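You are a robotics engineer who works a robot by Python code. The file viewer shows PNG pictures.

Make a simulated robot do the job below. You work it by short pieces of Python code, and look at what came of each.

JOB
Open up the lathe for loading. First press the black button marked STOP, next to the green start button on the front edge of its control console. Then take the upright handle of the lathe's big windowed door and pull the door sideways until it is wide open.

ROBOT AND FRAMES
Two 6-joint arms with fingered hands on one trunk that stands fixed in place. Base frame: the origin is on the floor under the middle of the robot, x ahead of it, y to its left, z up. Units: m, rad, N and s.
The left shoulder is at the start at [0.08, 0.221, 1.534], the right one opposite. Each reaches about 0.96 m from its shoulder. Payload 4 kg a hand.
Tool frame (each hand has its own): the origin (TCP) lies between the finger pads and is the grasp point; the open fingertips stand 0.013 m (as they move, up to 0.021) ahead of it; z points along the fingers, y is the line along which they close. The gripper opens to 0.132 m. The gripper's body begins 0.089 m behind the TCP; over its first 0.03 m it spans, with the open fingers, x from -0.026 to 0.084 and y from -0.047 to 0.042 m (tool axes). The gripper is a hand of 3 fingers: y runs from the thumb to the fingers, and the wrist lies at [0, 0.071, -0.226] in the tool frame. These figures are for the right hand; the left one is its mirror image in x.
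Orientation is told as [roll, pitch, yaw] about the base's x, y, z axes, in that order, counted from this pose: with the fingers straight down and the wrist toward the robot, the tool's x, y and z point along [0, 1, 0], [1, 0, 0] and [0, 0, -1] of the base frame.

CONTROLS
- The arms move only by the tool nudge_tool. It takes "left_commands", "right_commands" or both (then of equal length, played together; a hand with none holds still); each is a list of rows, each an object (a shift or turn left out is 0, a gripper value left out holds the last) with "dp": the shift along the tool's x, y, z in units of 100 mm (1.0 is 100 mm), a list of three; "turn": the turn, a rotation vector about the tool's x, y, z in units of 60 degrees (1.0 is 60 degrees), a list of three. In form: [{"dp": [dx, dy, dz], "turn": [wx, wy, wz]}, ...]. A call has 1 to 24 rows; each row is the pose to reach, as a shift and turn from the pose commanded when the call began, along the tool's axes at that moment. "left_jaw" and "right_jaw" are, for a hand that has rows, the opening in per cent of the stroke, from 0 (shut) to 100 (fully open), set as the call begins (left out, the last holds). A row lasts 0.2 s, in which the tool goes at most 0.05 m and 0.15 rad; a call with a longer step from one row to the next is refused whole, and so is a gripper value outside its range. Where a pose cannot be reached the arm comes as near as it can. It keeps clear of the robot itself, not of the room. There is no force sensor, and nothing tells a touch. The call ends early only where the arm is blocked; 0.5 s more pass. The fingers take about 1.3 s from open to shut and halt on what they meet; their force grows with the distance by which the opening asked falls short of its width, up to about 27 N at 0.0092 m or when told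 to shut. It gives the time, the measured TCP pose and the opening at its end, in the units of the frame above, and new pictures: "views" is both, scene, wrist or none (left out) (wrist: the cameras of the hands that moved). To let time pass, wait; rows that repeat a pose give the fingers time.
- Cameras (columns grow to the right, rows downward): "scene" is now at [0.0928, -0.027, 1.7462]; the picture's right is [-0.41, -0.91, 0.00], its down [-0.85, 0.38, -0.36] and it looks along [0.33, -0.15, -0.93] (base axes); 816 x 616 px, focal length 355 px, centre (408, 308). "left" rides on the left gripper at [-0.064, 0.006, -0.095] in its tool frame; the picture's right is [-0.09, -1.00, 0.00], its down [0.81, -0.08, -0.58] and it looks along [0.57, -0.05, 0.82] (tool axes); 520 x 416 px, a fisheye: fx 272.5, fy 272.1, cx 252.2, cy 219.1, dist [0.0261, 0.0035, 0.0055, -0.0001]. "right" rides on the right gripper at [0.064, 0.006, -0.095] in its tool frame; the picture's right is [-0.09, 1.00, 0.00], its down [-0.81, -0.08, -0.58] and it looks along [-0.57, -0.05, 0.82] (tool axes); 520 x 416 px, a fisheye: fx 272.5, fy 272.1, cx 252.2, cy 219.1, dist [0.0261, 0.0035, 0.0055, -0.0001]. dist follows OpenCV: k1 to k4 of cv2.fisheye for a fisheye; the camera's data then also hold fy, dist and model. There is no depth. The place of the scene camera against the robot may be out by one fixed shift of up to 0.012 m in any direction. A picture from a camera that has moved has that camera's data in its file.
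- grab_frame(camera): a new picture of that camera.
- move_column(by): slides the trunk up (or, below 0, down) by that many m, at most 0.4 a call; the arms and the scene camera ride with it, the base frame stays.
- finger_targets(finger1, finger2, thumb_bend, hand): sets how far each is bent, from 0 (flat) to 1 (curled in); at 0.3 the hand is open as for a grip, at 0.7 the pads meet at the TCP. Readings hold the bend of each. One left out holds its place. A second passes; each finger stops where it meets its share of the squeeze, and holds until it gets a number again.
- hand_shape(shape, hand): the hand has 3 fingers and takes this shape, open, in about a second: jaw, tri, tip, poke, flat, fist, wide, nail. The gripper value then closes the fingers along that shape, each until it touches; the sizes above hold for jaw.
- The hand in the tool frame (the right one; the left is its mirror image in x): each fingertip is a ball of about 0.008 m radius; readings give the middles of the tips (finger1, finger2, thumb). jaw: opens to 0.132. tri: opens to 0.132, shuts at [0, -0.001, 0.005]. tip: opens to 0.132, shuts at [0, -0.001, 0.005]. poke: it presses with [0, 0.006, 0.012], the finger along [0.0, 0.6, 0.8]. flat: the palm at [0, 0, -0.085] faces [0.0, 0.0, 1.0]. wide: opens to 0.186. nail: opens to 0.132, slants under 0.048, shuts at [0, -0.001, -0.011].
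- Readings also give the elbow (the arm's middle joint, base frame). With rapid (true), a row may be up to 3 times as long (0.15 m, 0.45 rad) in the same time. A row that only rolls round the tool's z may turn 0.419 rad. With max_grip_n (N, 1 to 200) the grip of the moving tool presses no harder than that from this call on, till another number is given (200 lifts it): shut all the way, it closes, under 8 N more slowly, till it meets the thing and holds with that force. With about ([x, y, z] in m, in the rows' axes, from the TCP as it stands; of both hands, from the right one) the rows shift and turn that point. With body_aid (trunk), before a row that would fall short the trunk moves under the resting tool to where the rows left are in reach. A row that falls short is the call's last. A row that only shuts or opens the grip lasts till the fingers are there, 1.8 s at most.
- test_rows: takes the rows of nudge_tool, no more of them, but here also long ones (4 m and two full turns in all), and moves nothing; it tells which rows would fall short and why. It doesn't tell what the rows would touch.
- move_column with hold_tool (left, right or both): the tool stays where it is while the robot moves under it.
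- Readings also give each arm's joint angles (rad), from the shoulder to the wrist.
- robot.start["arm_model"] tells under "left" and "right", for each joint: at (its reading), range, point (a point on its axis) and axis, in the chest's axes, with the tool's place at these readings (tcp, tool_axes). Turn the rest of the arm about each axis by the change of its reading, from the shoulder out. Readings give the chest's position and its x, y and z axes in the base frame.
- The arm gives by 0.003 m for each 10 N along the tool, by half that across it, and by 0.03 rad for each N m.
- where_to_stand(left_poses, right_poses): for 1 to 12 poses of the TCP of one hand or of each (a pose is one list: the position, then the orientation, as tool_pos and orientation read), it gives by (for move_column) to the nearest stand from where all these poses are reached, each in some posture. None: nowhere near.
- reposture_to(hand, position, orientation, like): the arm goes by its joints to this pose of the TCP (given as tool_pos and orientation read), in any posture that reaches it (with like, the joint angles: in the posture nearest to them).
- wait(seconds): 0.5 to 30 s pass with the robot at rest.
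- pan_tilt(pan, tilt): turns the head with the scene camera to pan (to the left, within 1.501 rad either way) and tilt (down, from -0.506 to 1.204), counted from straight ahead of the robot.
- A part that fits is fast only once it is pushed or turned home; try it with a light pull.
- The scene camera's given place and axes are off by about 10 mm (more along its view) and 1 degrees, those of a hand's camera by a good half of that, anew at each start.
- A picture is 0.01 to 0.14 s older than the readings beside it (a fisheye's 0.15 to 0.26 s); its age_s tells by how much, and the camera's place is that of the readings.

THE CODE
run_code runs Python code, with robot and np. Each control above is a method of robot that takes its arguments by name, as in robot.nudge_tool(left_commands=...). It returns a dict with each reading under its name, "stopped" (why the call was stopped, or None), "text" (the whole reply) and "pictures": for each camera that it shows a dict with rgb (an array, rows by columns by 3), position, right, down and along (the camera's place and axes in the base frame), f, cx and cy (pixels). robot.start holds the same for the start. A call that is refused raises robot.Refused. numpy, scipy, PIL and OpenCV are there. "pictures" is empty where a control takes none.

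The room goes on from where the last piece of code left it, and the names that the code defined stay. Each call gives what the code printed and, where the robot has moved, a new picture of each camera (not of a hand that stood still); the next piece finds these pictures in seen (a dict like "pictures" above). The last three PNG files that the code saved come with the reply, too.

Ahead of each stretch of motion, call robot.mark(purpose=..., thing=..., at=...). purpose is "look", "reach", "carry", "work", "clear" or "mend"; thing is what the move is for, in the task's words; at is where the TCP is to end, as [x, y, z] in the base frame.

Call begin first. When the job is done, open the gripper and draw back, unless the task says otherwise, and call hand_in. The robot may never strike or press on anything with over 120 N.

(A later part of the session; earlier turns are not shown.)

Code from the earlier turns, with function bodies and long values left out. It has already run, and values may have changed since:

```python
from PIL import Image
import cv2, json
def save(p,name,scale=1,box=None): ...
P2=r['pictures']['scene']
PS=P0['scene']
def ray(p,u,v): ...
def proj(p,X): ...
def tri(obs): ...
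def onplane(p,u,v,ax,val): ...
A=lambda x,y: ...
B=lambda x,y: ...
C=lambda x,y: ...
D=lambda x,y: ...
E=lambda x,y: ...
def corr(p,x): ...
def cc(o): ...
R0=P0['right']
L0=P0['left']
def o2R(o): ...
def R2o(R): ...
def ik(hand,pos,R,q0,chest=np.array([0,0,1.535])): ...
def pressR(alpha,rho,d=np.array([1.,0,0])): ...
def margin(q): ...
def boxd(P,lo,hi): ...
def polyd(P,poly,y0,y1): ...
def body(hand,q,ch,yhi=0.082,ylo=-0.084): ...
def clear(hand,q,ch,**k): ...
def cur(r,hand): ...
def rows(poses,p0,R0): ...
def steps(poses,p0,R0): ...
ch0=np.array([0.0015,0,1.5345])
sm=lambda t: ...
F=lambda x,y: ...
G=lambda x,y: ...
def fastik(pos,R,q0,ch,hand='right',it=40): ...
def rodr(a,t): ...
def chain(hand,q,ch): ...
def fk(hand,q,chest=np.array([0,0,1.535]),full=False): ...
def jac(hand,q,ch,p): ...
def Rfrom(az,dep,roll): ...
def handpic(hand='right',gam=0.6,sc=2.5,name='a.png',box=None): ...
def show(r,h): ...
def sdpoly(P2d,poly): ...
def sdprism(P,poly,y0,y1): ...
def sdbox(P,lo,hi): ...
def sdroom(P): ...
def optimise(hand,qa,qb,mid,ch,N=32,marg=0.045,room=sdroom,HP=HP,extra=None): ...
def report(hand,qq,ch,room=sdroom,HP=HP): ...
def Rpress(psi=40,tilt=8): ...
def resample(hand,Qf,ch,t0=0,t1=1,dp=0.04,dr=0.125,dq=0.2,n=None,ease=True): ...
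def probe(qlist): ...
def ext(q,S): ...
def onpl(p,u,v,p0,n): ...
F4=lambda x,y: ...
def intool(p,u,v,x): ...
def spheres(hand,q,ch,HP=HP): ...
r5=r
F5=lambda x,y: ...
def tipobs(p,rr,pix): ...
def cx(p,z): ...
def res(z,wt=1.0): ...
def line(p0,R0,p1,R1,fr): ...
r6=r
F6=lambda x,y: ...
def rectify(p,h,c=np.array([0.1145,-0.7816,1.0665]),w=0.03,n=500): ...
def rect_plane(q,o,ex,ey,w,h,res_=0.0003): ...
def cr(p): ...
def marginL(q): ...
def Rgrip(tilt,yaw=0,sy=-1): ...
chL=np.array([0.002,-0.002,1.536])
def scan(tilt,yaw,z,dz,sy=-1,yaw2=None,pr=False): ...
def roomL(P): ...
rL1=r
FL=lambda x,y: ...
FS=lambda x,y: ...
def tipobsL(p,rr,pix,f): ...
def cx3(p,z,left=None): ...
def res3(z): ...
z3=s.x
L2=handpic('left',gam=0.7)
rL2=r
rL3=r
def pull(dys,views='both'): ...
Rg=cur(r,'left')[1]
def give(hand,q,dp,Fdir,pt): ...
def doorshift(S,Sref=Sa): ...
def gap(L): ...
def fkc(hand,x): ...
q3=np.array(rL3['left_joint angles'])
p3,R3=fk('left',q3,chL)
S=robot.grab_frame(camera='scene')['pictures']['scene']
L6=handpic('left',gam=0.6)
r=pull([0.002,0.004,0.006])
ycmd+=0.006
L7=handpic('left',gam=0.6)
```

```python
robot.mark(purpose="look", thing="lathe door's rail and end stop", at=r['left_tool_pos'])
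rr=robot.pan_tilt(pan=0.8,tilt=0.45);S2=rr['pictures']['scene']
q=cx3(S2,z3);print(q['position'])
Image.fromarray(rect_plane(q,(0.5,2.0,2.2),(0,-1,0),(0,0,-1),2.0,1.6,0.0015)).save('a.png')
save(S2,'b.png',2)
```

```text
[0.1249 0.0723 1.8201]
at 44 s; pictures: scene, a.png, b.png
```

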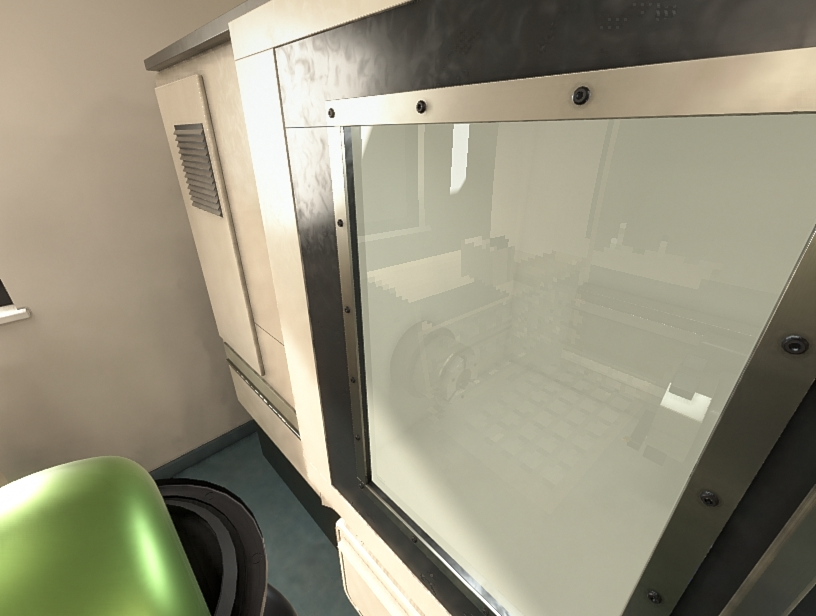

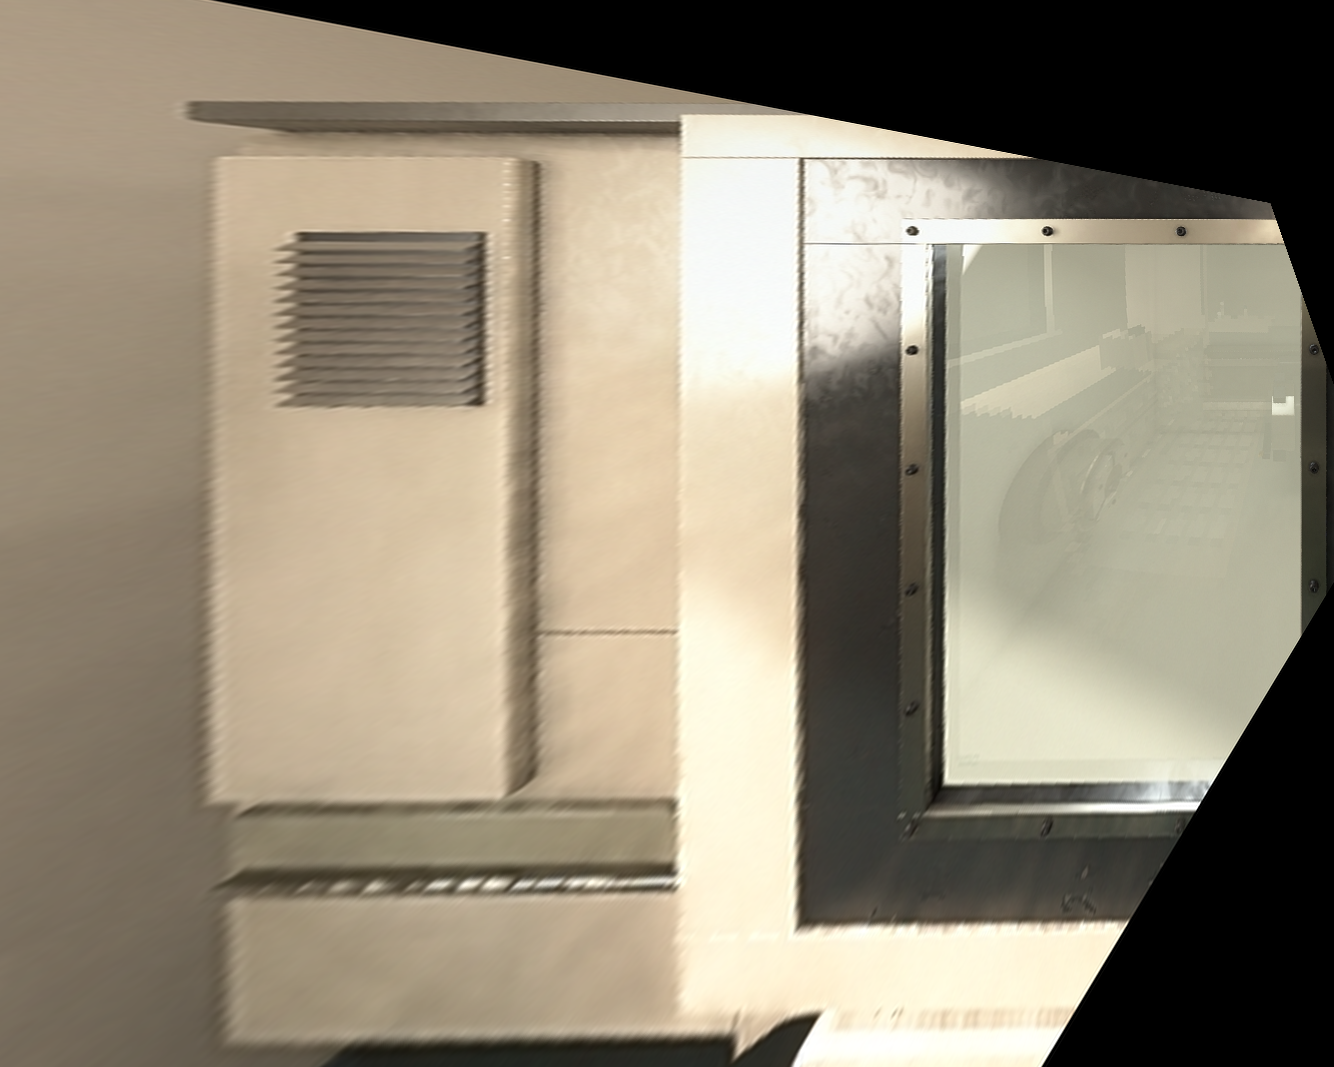

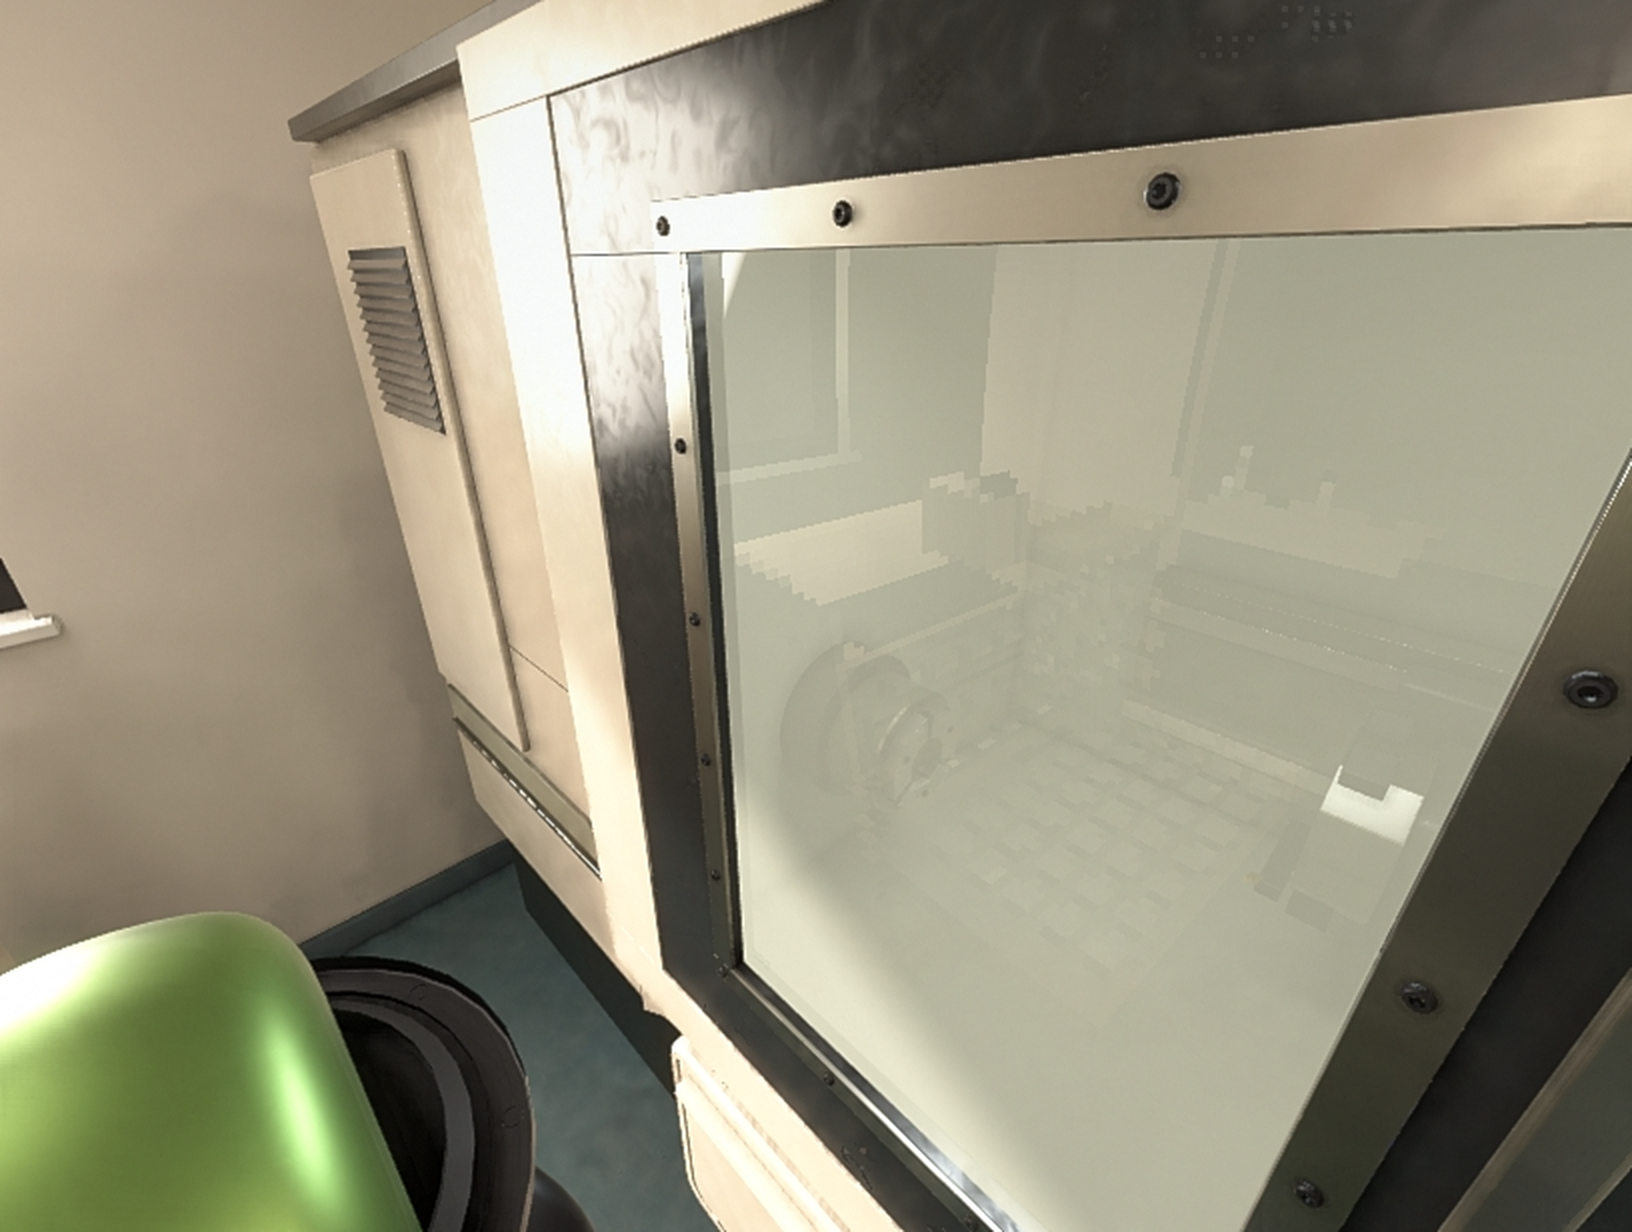

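```python
qR0=cx3(R0,z3);qL0_=cx3(L0,z3);qP2=cx3(P2,z3);qS2=cx3(S2,z3);qPS=cx3(PS,z3)
print([np.round(onplane(qR0,*uv,2,0)[:2],3).tolist() for uv in[(327.5,10),(328.5,50),(333,125),(331,190),(328,250)]])
print([np.round(onplane(qL0_,*uv,2,0)[:2],3).tolist() for uv in[(178,5),(176,60)]])
print([np.round(onplane(qP2,*uv,2,0)[:2],3).tolist() for uv in[(87,486),(205,530)]],onplane(qS2,262,455,2,0),onplane(qS2,334,546,2,0))
for n,a,b in [('sL1',(68.5,169.5),(340,222.5)),('sL2',(126,282.5),(347,309.5)),('sL3',(166.5,362),(352.5,380)),('sL4',(196.5,421),(357.5,437))]:
    print(n,onplane(qP2,*a,0,0.475),onplane(qS2,*b,0,0.475))
for n,a,b in [('sR1',(522,217.5),(794.5,344.5)),('sR2',(494.7,353.5),(708.5,498)),('sR3',(478,439.5),(653.5,596))]:
    print(n,onplane(qP2,*a,0,0.475),onplane(qS2,*b,0,0.475))
```

```text
[[0.61, -0.035], [0.606, -0.164], [0.617, -0.416], [0.618, -0.671], [0.623, -0.979]]
[[0.611, 0.032], [0.609, 0.211]]
[[0.614, 1.877], [0.618, 1.144]] [0.6046 1.8723 0.    ] [0.614  1.0843 0.    ]
sL1 [0.475  0.577  1.6859] [0.475  0.5946 1.6852]
sL2 [0.475  0.5783 1.5179] [0.475  0.595  1.5174]
sL3 [0.475  0.5795 1.3499] [0.475  0.596  1.3484]
sL4 [0.475  0.5809 1.1819] [0.475  0.5948 1.1843]
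sR1 [0.475  0.0135 1.6856] [0.475  0.0325 1.686 ]
sR2 [0.475  0.0144 1.5197] [0.475  0.0329 1.5206]
sR3 [0.475  0.0145 1.354 ] [0.475  0.0332 1.3549]
at 44 s; pictures: none, as the robot has not moved
```

```python
def prof(D,n,a=4,b=4):
    v=np.ones(n);v[:a]=np.sin(np.linspace(0,np.pi/2,a+2)[1:-1]);v[n-b:]=np.sin(np.linspace(0,np.pi/2,b+2)[1:-1])[::-1];return np.cumsum(v)/v.sum()*D
Dy=0.48;dys=prof(Dy,24,4,4)
rw=[dict(dp=(Rg.T@np.array([0,d,0])/0.1).tolist(),turn=[0,0,0]) for d in dys]
tx=robot.test_rows(left_commands=rw)['text'];print(tx,np.diff(dys).max())
if tx.startswith('every'):
    robot.mark(purpose="work", thing="lathe door by its upright handle", at=[0.456,ycmd+Dy,1.161])
    r=pull(dys);ycmd+=Dy;show(r,'left');print(ycmd,r['chest position'],r['chest axes'][2])
    S3=r['pictures']['scene'];Image.fromarray(rect_plane(cx3(S3,z3),(0.48,2.0,2.2),(0,-1,0),(0,0,-1),2.0,1.6,0.0015)).save('b.png')
```

```text
every row is in reach
left fingertips at the last pose, as now bent (base frame): [[0.444, 0.444, 1.148], [0.463, 0.46, 1.167], [0.455, 0.474, 1.16]] 0.022520671673849135
t 48.9 stopped None
left_tool_pos [0.4595, 0.4637, 1.1595]
left_orientation [0.798, -0.008, -1.768]
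left_grip_width 0.0141
left_shape jaw
left_bend [0.58, 0.7, 0.78]
left_fingertips [[-0.012, 0.028, 0.0048], [0.0116, 0.009, 0.0034], [0.0001, -0.0035, 0.0002]]
left_joint angles [0.799, -0.134, 0.0, 2.295, 0.127, -1.168, -2.244]
left_elbow [0.0727, 0.213, 1.1572]
left joints allow a turn about the tool's z of [0.524, -1.047]
0.4688 [0.0057, -0.0032, 1.5362] [0.0031, -0.0028, 1.0]
at 49 s; pictures: scene, left, b.png
```

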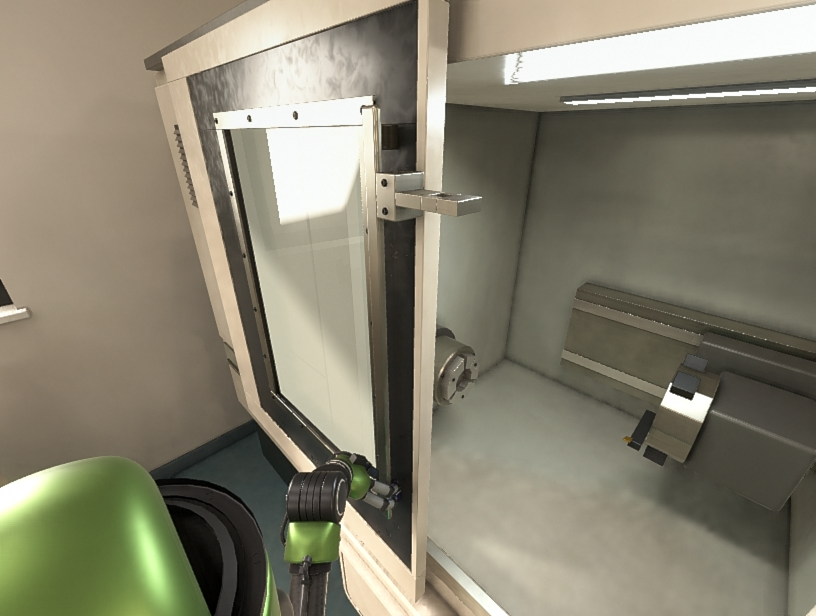

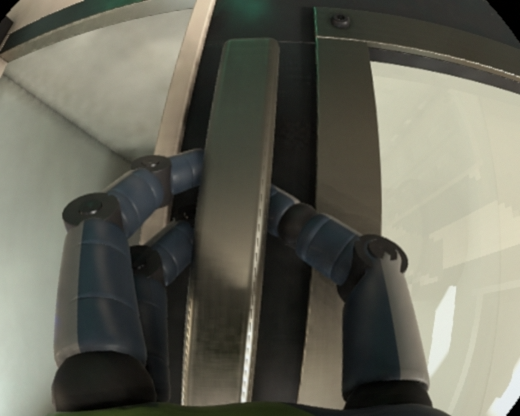

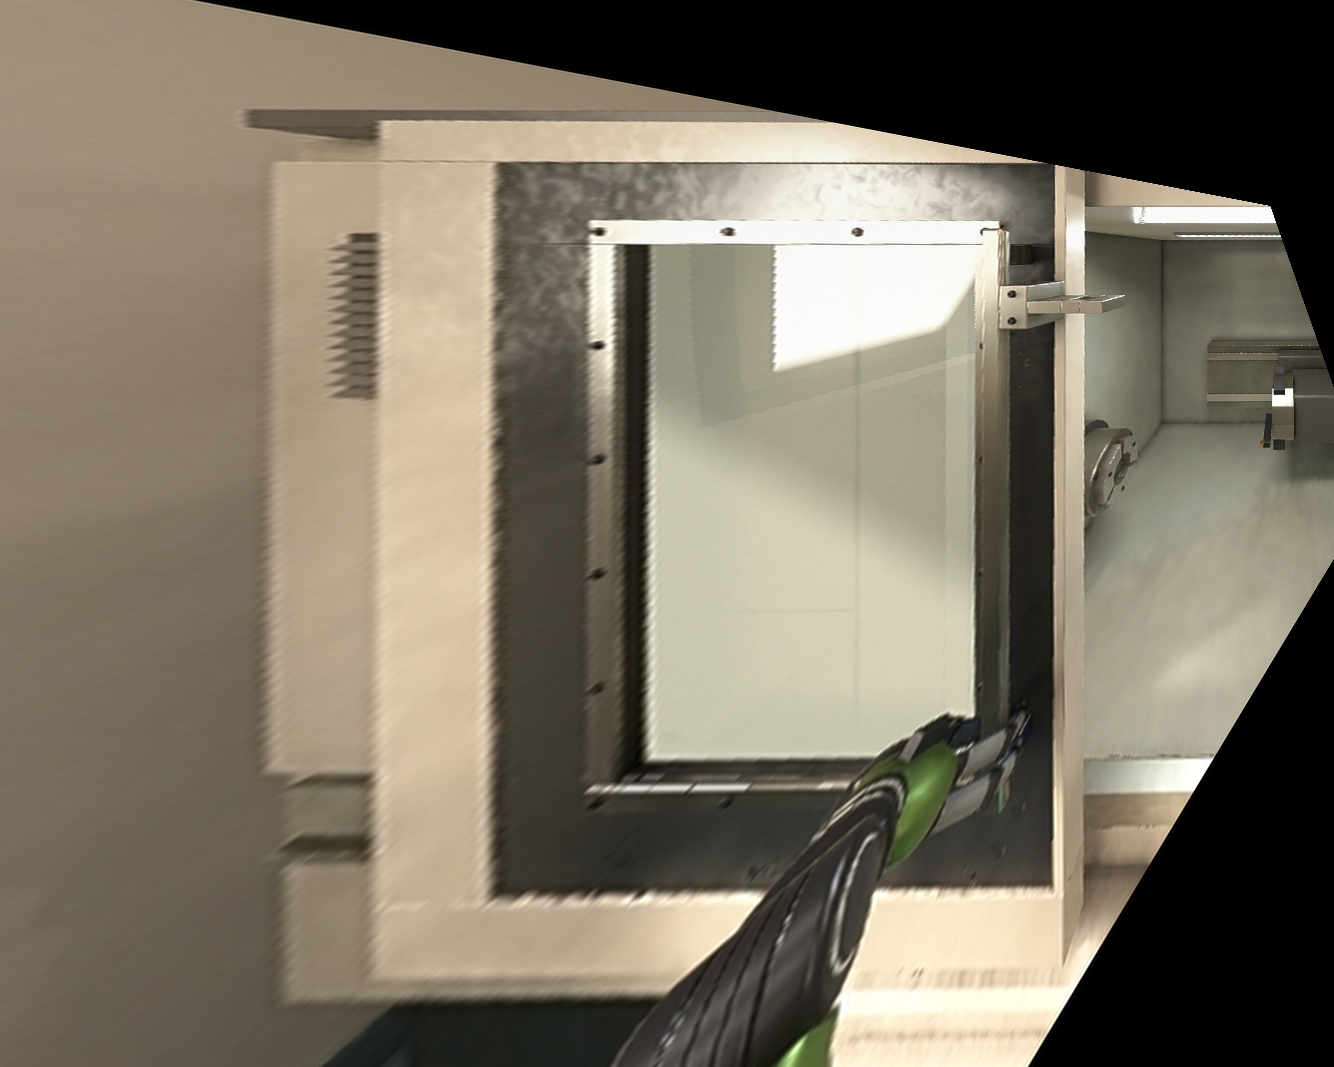

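```python
L8=r['pictures']['left']
def enh(im,lo,hi):
    a=im.astype(float).mean(2);return (np.clip((a-lo)/(hi-lo),0,1)*255).astype(np.uint8)
a=rect_plane(cx3(S3,z3),(0.55,1.3,1.9),(0,-1,0),(0,0,-1),1.0,1.0,0.001);b=rect_plane(cx3(L8,z3,True),(0.55,1.3,1.9),(0,-1,0),(0,0,-1),1.0,1.0,0.001)
cl=cv2.createCLAHE(8,(6,6))
Image.fromarray(np.hstack([cl.apply(cv2.cvtColor(a,cv2.COLOR_RGB2GRAY)),cl.apply(cv2.cvtColor(b,cv2.COLOR_RGB2GRAY))])).save('a.png')
save(S3,'b.png',4,(380,450,620,616));save(L8,'c.png',2.5)
```

```text
at 49 s; pictures: a.png, b.png, c.png
```

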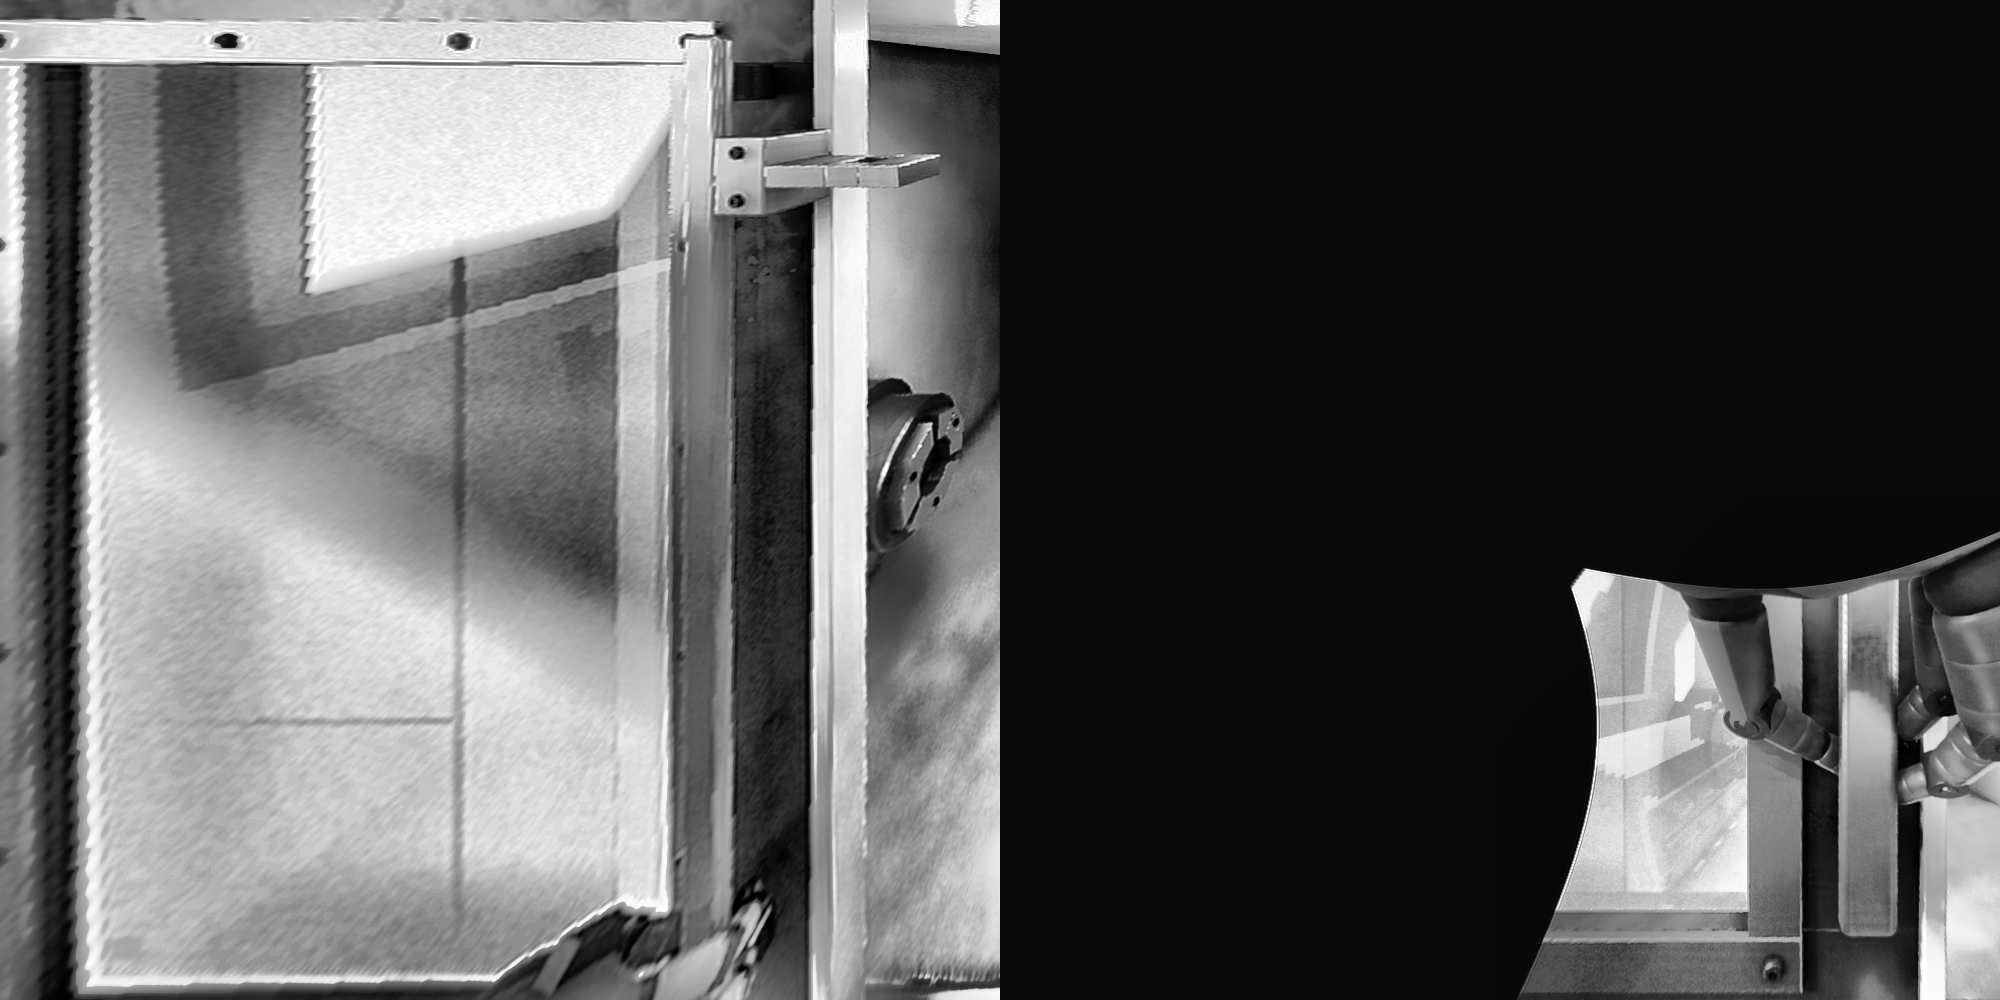

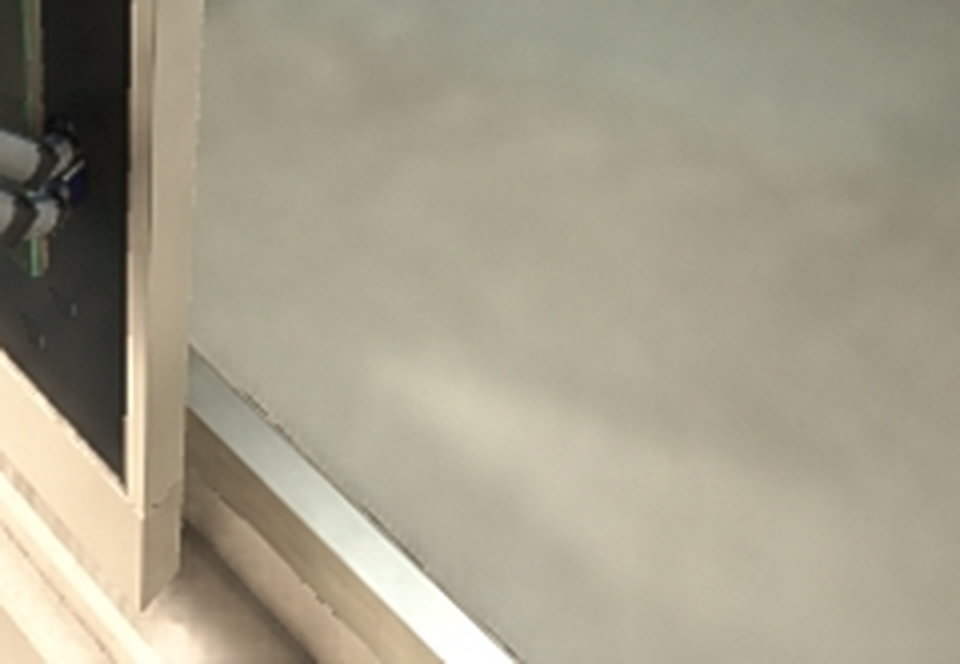

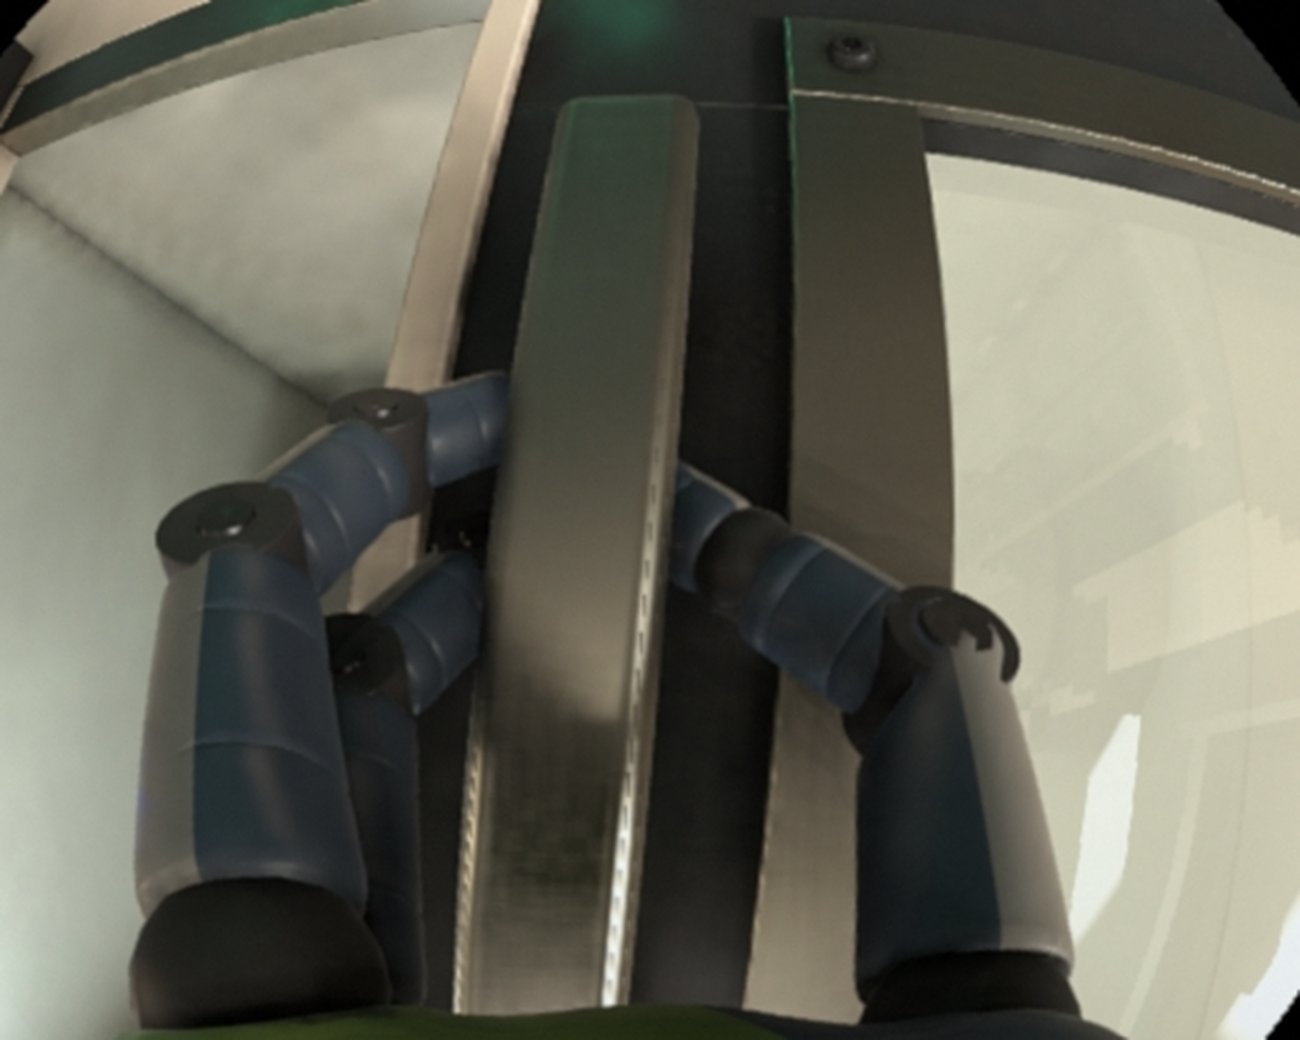

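```python
print('chuck',tri([(qP2,298,325),(cx3(S3,z3),464,381)]))
Dy=0.18;dys=prof(Dy,14,3,7);print(np.round(np.diff(np.r_[0,dys]),3))
robot.mark(purpose="work", thing="lathe door by its upright handle", at=[0.456,ycmd+Dy,1.161])
r=pull(dys);ycmd+=Dy;show(r,'left');print(ycmd,ycmd-r['left_tool_pos'][1],r['chest position'],r['chest axes'][2])
```

```text
chuck (array([0.816 , 0.5443, 1.1923]), [[-0.1, 0.4], [0.2, -0.4]])
[0.007 0.012 0.016 0.017 0.017 0.017 0.017 0.017 0.016 0.014 0.012 0.009
 0.007 0.003]
t 52.0 stopped None
left_tool_pos [0.4606, 0.6424, 1.1588]
left_orientation [0.798, -0.01, -1.769]
left_grip_width 0.0144
left_shape jaw
left_bend [0.58, 0.7, 0.79]
left_fingertips [[-0.012, 0.028, 0.0048], [0.0116, 0.009, 0.0034], [0.0005, -0.0024, -0.0012]]
left_joint angles [1.086, 0.232, 0.0, 1.859, 0.389, -1.164, -2.52]
left_elbow [0.1379, 0.3313, 1.183]
left joints allow a turn about the tool's z of [0.349, -1.396]
0.6488 0.006400000000000072 [0.0052, -0.0033, 1.5363] [0.0028, -0.0028, 1.0]
at 52 s; pictures: scene, left
```

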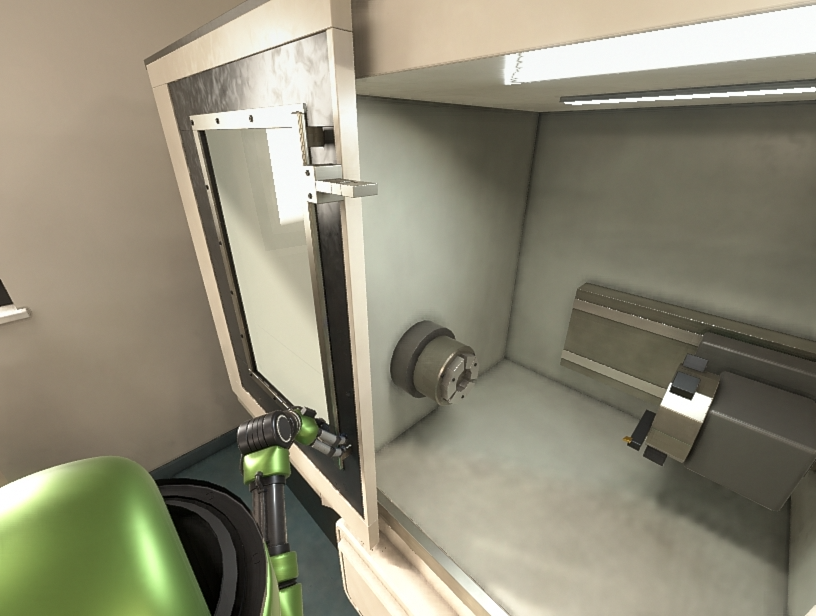

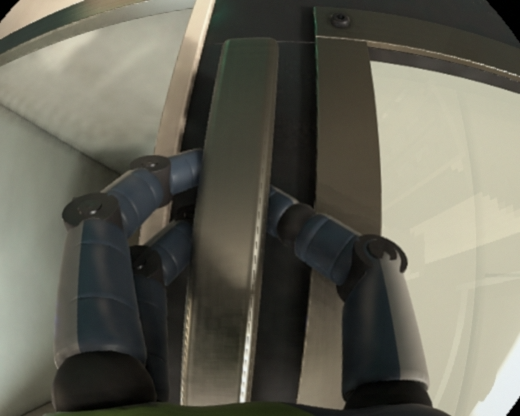

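```python
robot.mark(purpose="work", thing="lathe door by its upright handle", at=[0.456,0.73,1.161])
for i in range(7):
    r=pull([0.006,0.014,0.02],views='none');ycmd+=0.02
    lag=ycmd-r['left_tool_pos'][1];print(round(ycmd,4),r['left_tool_pos'],round(lag,4),r['chest axes'][2],r['left_fingertips'][0],r['stopped'])
    if lag>0.0095 or r['stopped'] or r['chest axes'][2][1]<-0.0045 or r['left_fingertips'][0][1]>0.032:break
```

```text
0.6688 [0.4611, 0.6634, 1.1606] 0.0054 [0.003, -0.0018, 1.0] [-0.012, 0.028, 0.0048] None
0.6888 [0.4611, 0.6719, 1.1588] 0.0169 [0.0022, -0.0069, 1.0] [-0.0121, 0.0318, 0.006] None
at 54 s; pictures: scene, left
```

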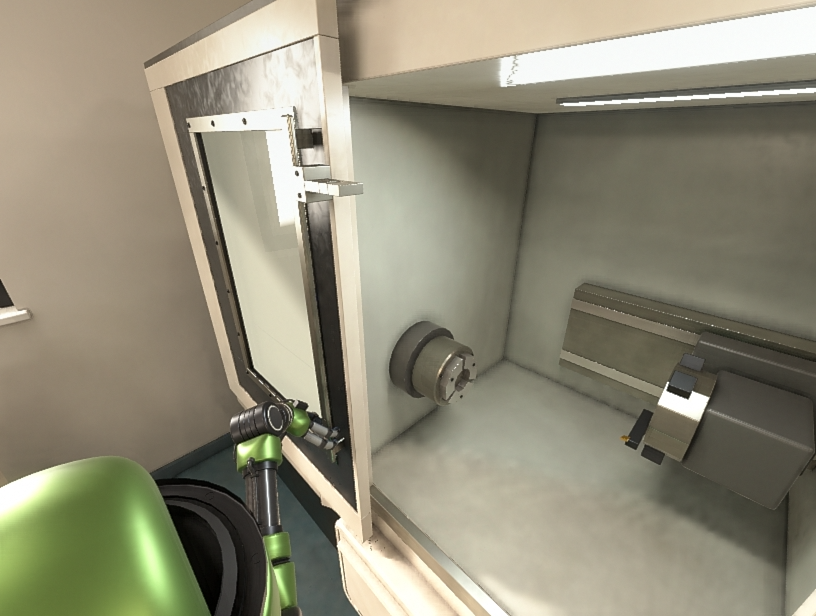

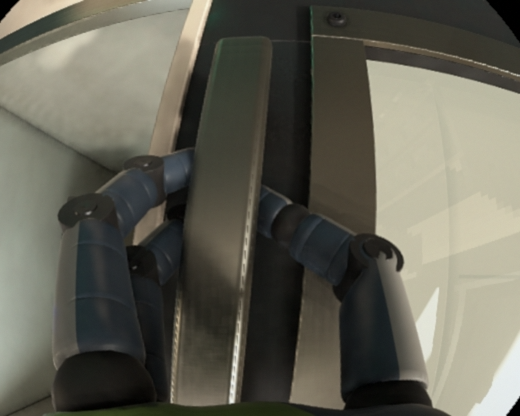

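```python
show(r,'left')
Lx=seen['left'];S4=seen['scene']
qa_=cx3(L2,z3,True);qb_=cx3(Lx,z3,True)
save(Lx,'a.png',2.5)
ia_=rect_plane(qa_,(0.4755,0.05,1.07),(0,-1,0),(0,0,-1),0.07,0.07,0.0002);ib_=rect_plane(qb_,(0.4755,0.75,1.07),(0,-1,0),(0,0,-1),0.07,0.07,0.0002)
im=np.vstack([ia_,ib_]);im=np.clip(im*2.0,0,255).astype(np.uint8);im[::5,::50]=(255,0,0);Image.fromarray(im).save('b.png')
Image.fromarray(rect_plane(cx3(S4,z3),(0.48,2.0,2.2),(0,-1,0),(0,0,-1),2.0,1.6,0.0015)).save('c.png')
```

```text
t 54.4 stopped None
left_tool_pos [0.4611, 0.6719, 1.1588]
left_orientation [0.799, -0.014, -1.773]
left_grip_width 0.0151
left_shape jaw
left_bend [0.56, 0.67, 0.79]
left_fingertips [[-0.0121, 0.0318, 0.006], [0.0122, 0.0137, 0.0044], [-0.0003, 0.002, -0.0018]]
left_joint angles [1.121, 0.314, 0.0, 1.735, 0.428, -1.145, -2.566]
left_elbow [0.1468, 0.3583, 1.1889]
left joints allow a turn about the tool's z of [0.349, -1.396]
at 54 s; pictures: a.png, b.png, c.png
```

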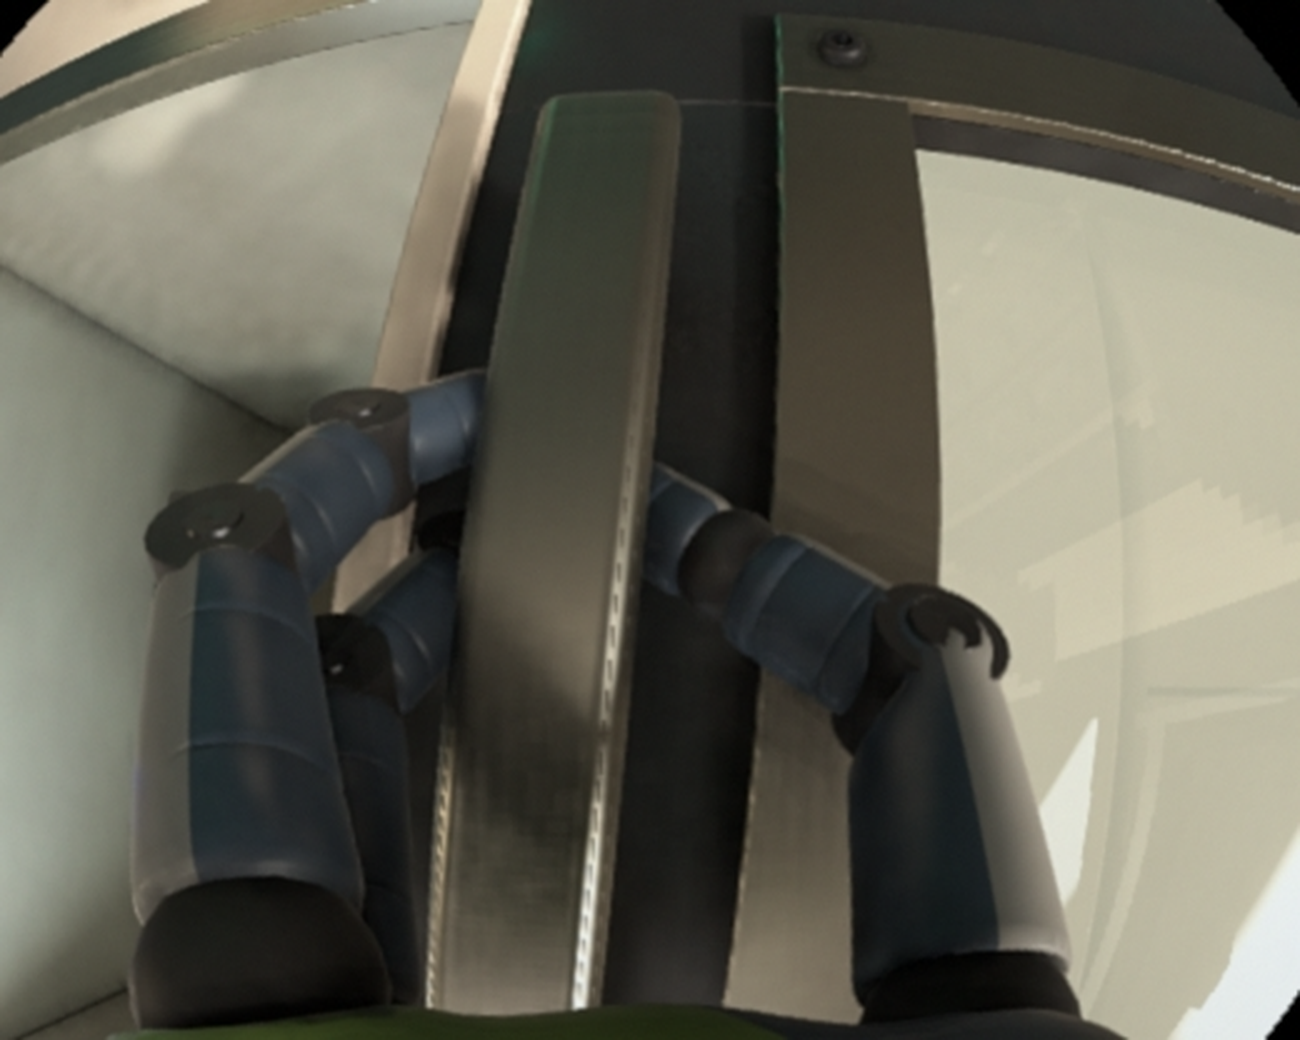

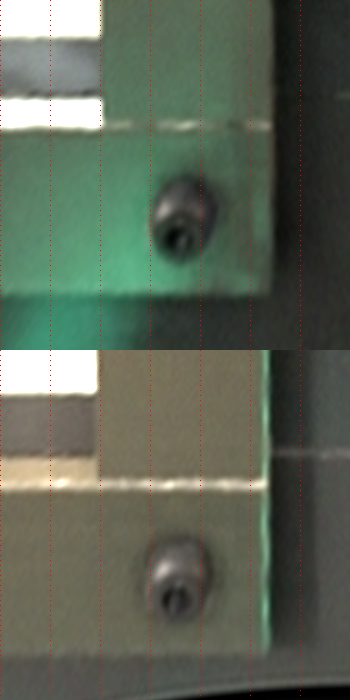

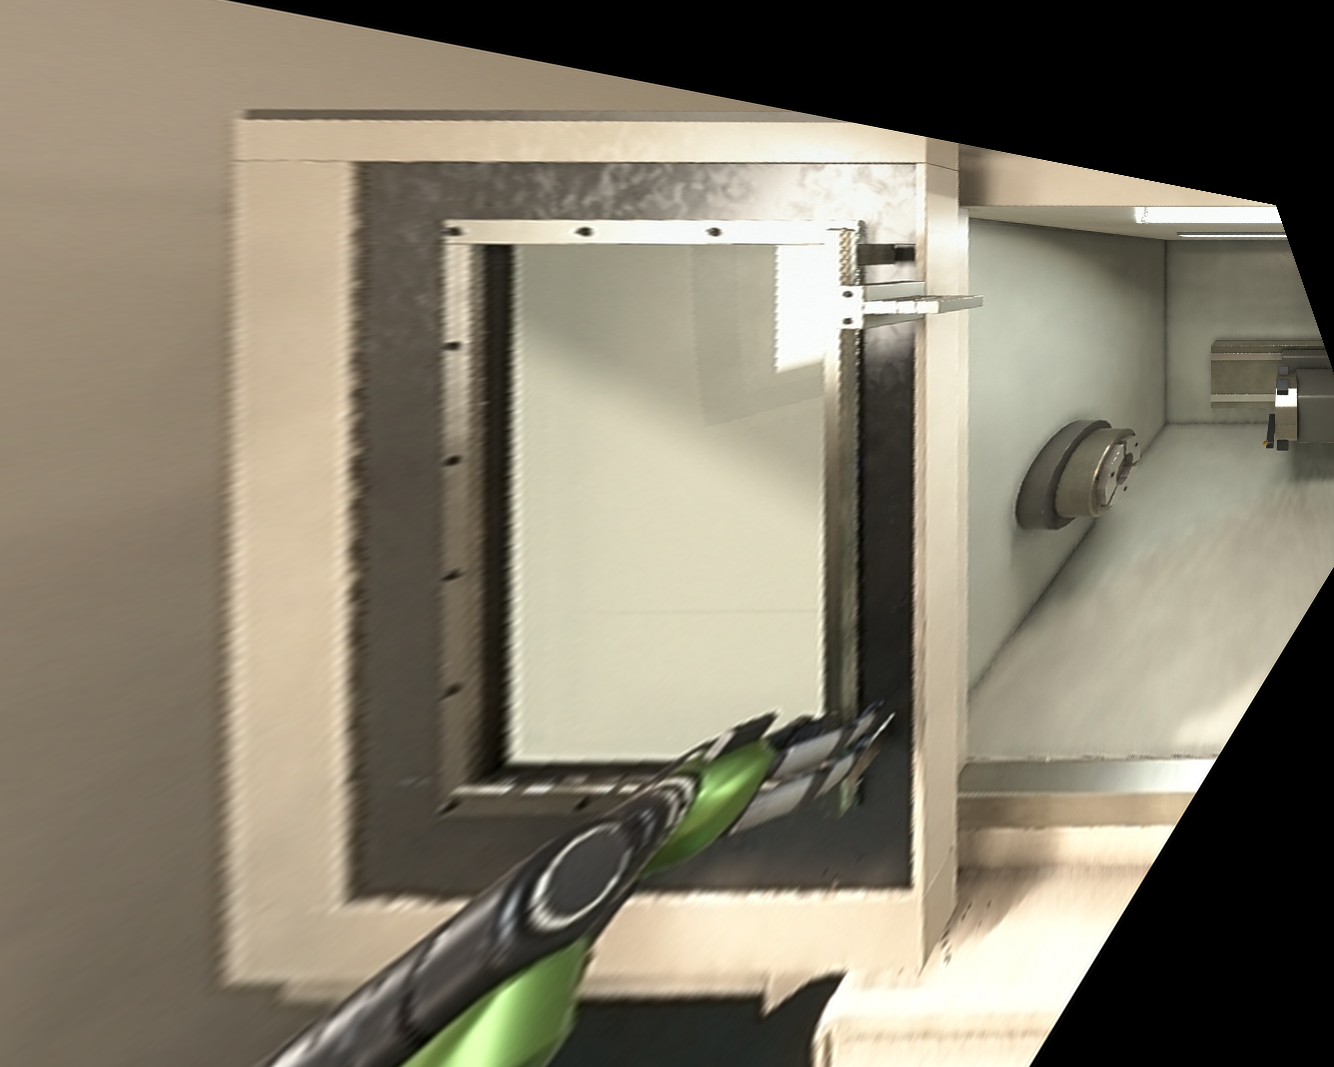

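```python
robot.mark(purpose="clear", thing="upright handle of the lathe door", at=[0.455,0.664,1.16])
dy=0.6645-ycmd
rw=[dict(dp=(Rg.T@np.array([-0.001*f,dy*f,0])/0.1).tolist(),turn=[0,0,0]) for f in (0.55,0.9,1.0)]
r=robot.nudge_tool(left_commands=rw,left_jaw=44,views='wrist');show(r,'left');ycmd+=dy;print(r['chest axes'][2])
pp,RR=cur(r,'left');print([np.round(pp+RR@np.array(t),4).tolist() for t in r['left_fingertips']])
```

```text
t 55.6 stopped None
left_tool_pos [0.4514, 0.6654, 1.1607]
left_orientation [0.799, -0.002, -1.761]
left_grip_width 0.0678
left_shape jaw
left_bend [0.46, 0.51, 0.49]
left_fingertips [[-0.0124, 0.0481, 0.0058], [0.0118, 0.0395, 0.0049], [0.0004, -0.0419, 0.0031]]
left_joint angles [1.11, 0.267, 0.0, 1.813, 0.403, -1.154, -2.545]
left_elbow [0.1388, 0.3427, 1.1843]
left joints allow a turn about the tool's z of [0.349, -1.396]
[0.0, -0.0004, 1.0]
[[0.4379, 0.619, 1.1479], [0.4555, 0.6244, 1.1658], [0.4618, 0.7061, 1.1587]]
at 56 s; pictures: scene, right, left
```

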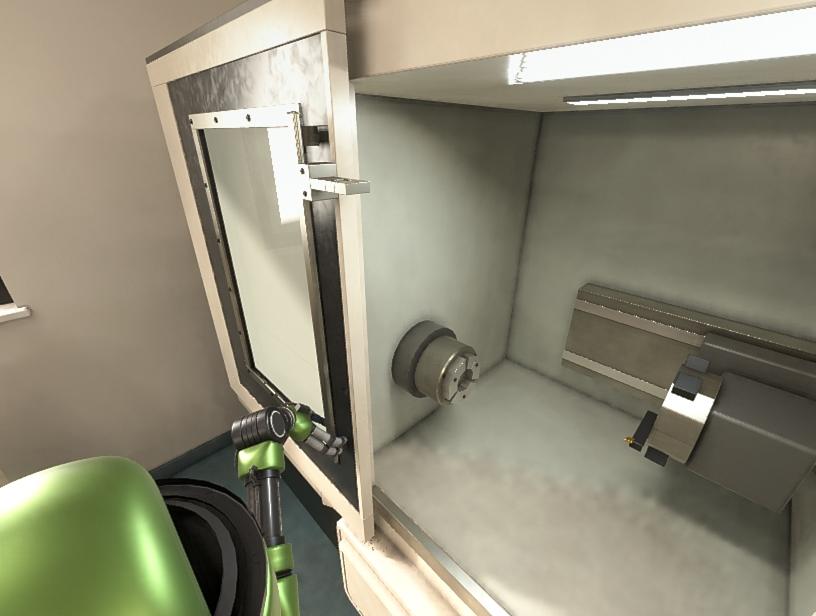

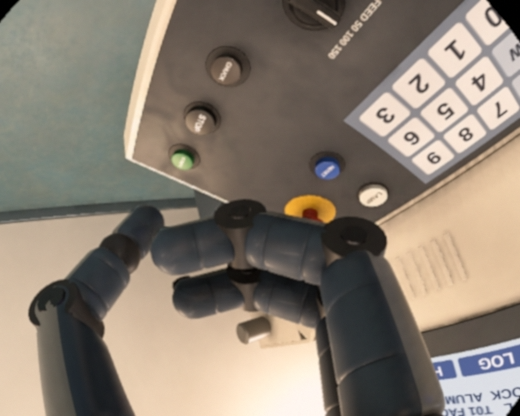

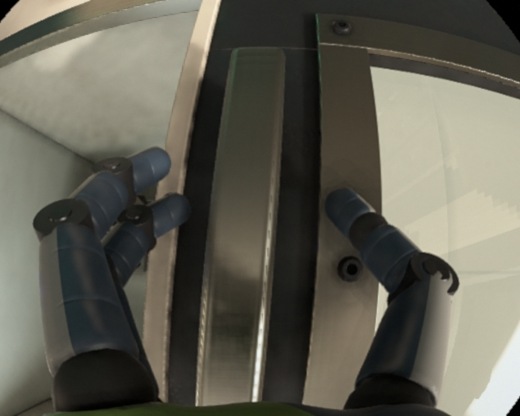

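```python
pL,RL=cur(r,'left');pR,RR_=cur(r,'right')
fr=prof(1.0,8,2,3)
pLe=pL+[-0.16,-0.03,-0.02];pRe=pR+[-0.015,0.02,0.035]
psL=[(pL+np.array([-0.16*f,-0.03*np.clip((f-0.3)/0.7,0,1),-0.02*np.clip((f-0.3)/0.7,0,1)]),RL) for f in fr]
psR=line(pR,RR_,pRe,RR_,fr)
qe,e=fastik(pLe,RL,r['left_joint angles'],chL,'left');print(qe,marginL(qe))
qe,e=fastik(pRe,RR_,r['right_joint angles'],ch0);print(qe,margin(qe))
HPo=np.array([[0,-0.075,0.004,0.01],[0.012,0.074,0.005,0.01],[-0.012,0.074,0.005,0.01],[0,0,0.021,0.01]])
report('right',[np.array(r['right_joint angles']),qe],ch0,HP=HPo)
tx=robot.test_rows(left_commands=rows(psL,pL,RL),right_commands=rows(psR,pR,RR_))['text'];print(tx)
if tx.startswith('every'):
    robot.mark(purpose="clear", thing="upright handle of the lathe door", at=pLe.tolist())
    r=robot.nudge_tool(left_commands=rows(psL,pL,RL),right_commands=rows(psR,pR,RR_),left_jaw=100,right_jaw=100,views='both')
    show(r,'left');show(r,'right')
    Lf=r['pictures']['left']
    ib_=rect_plane(cx3(Lf,z3,True),(0.4755,0.75,1.07),(0,-1,0),(0,0,-1),0.07,0.07,0.0002)
    im=np.vstack([ia_,ib_]);im=np.clip(im*2.0,0,255).astype(np.uint8);im[::5,::50]=(255,0,0);Image.fromarray(im).save('b.png')
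```

```text
[ 1.4672  0.0668  0.      2.013   0.6716 -1.3127 -2.829 ] 0.17294047476243302
[ 1.741   0.2164  0.      2.2159 -0.0284 -1.7287 -2.0449] 0.12650930722023834
0 [ 1.7   0.19  2.12 -0.06 -1.61 -2.01] tcp [ 0.087 -0.726  1.18 ] wr [ 0.03 -0.6   1.37] el [ 0.07 -0.33  1.17] clr 0.024(5) col 0.116 m 0.17
1 [ 1.74  0.22  2.22 -0.03 -1.73 -2.04] tcp [ 0.072 -0.707  1.217] wr [ 0.02 -0.58  1.41] el [ 0.06 -0.34  1.18] clr 0.034(5) col 0.116 m 0.13
every row is in reach
left fingertips at the last pose, as now bent (base frame): [[0.28, 0.592, 1.128], [0.297, 0.596, 1.145], [0.303, 0.673, 1.137]]
right fingertips at the last pose, as now bent (base frame): [[0.04, -0.697, 1.227], [0.047, -0.715, 1.241], [0.039, -0.732, 1.201]]
t 58.4 stopped None
left_tool_pos [0.2933, 0.6367, 1.1408]
left_orientation [0.799, -0.002, -1.761]
left_grip_width 0.1318
left_shape jaw
left_bend [0.3, 0.3, 0.3]
left_fingertips [[-0.0115, 0.0744, 0.0064], [0.0116, 0.0737, 0.0045], [-0.0006, -0.0751, 0.0044]]
left_joint angles [1.464, 0.065, 0.0, 2.018, 0.672, -1.311, -2.826]
left_elbow [0.0851, 0.2833, 1.1629]
left joints allow a turn about the tool's z of [0.175, -1.222]
t 58.4 stopped None
right_tool_pos [0.0726, -0.7057, 1.216]
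right_orientation [-0.628, -0.254, 0.593]
right_grip_width 0.1311
right_shape jaw
right_bend [0.3, 0.3, 0.31]
right_fingertips [[0.0119, 0.074, 0.005], [-0.0118, 0.0734, 0.0046], [-0.0006, -0.0757, 0.0038]]
right_joint angles [1.742, 0.211, 0.0, 2.218, -0.026, -1.724, -2.046]
right_elbow [0.0623, -0.3357, 1.1794]
right joints allow a turn about the tool's z of [0.349, -0.873]
at 58 s; pictures: scene, right, left, b.png
```

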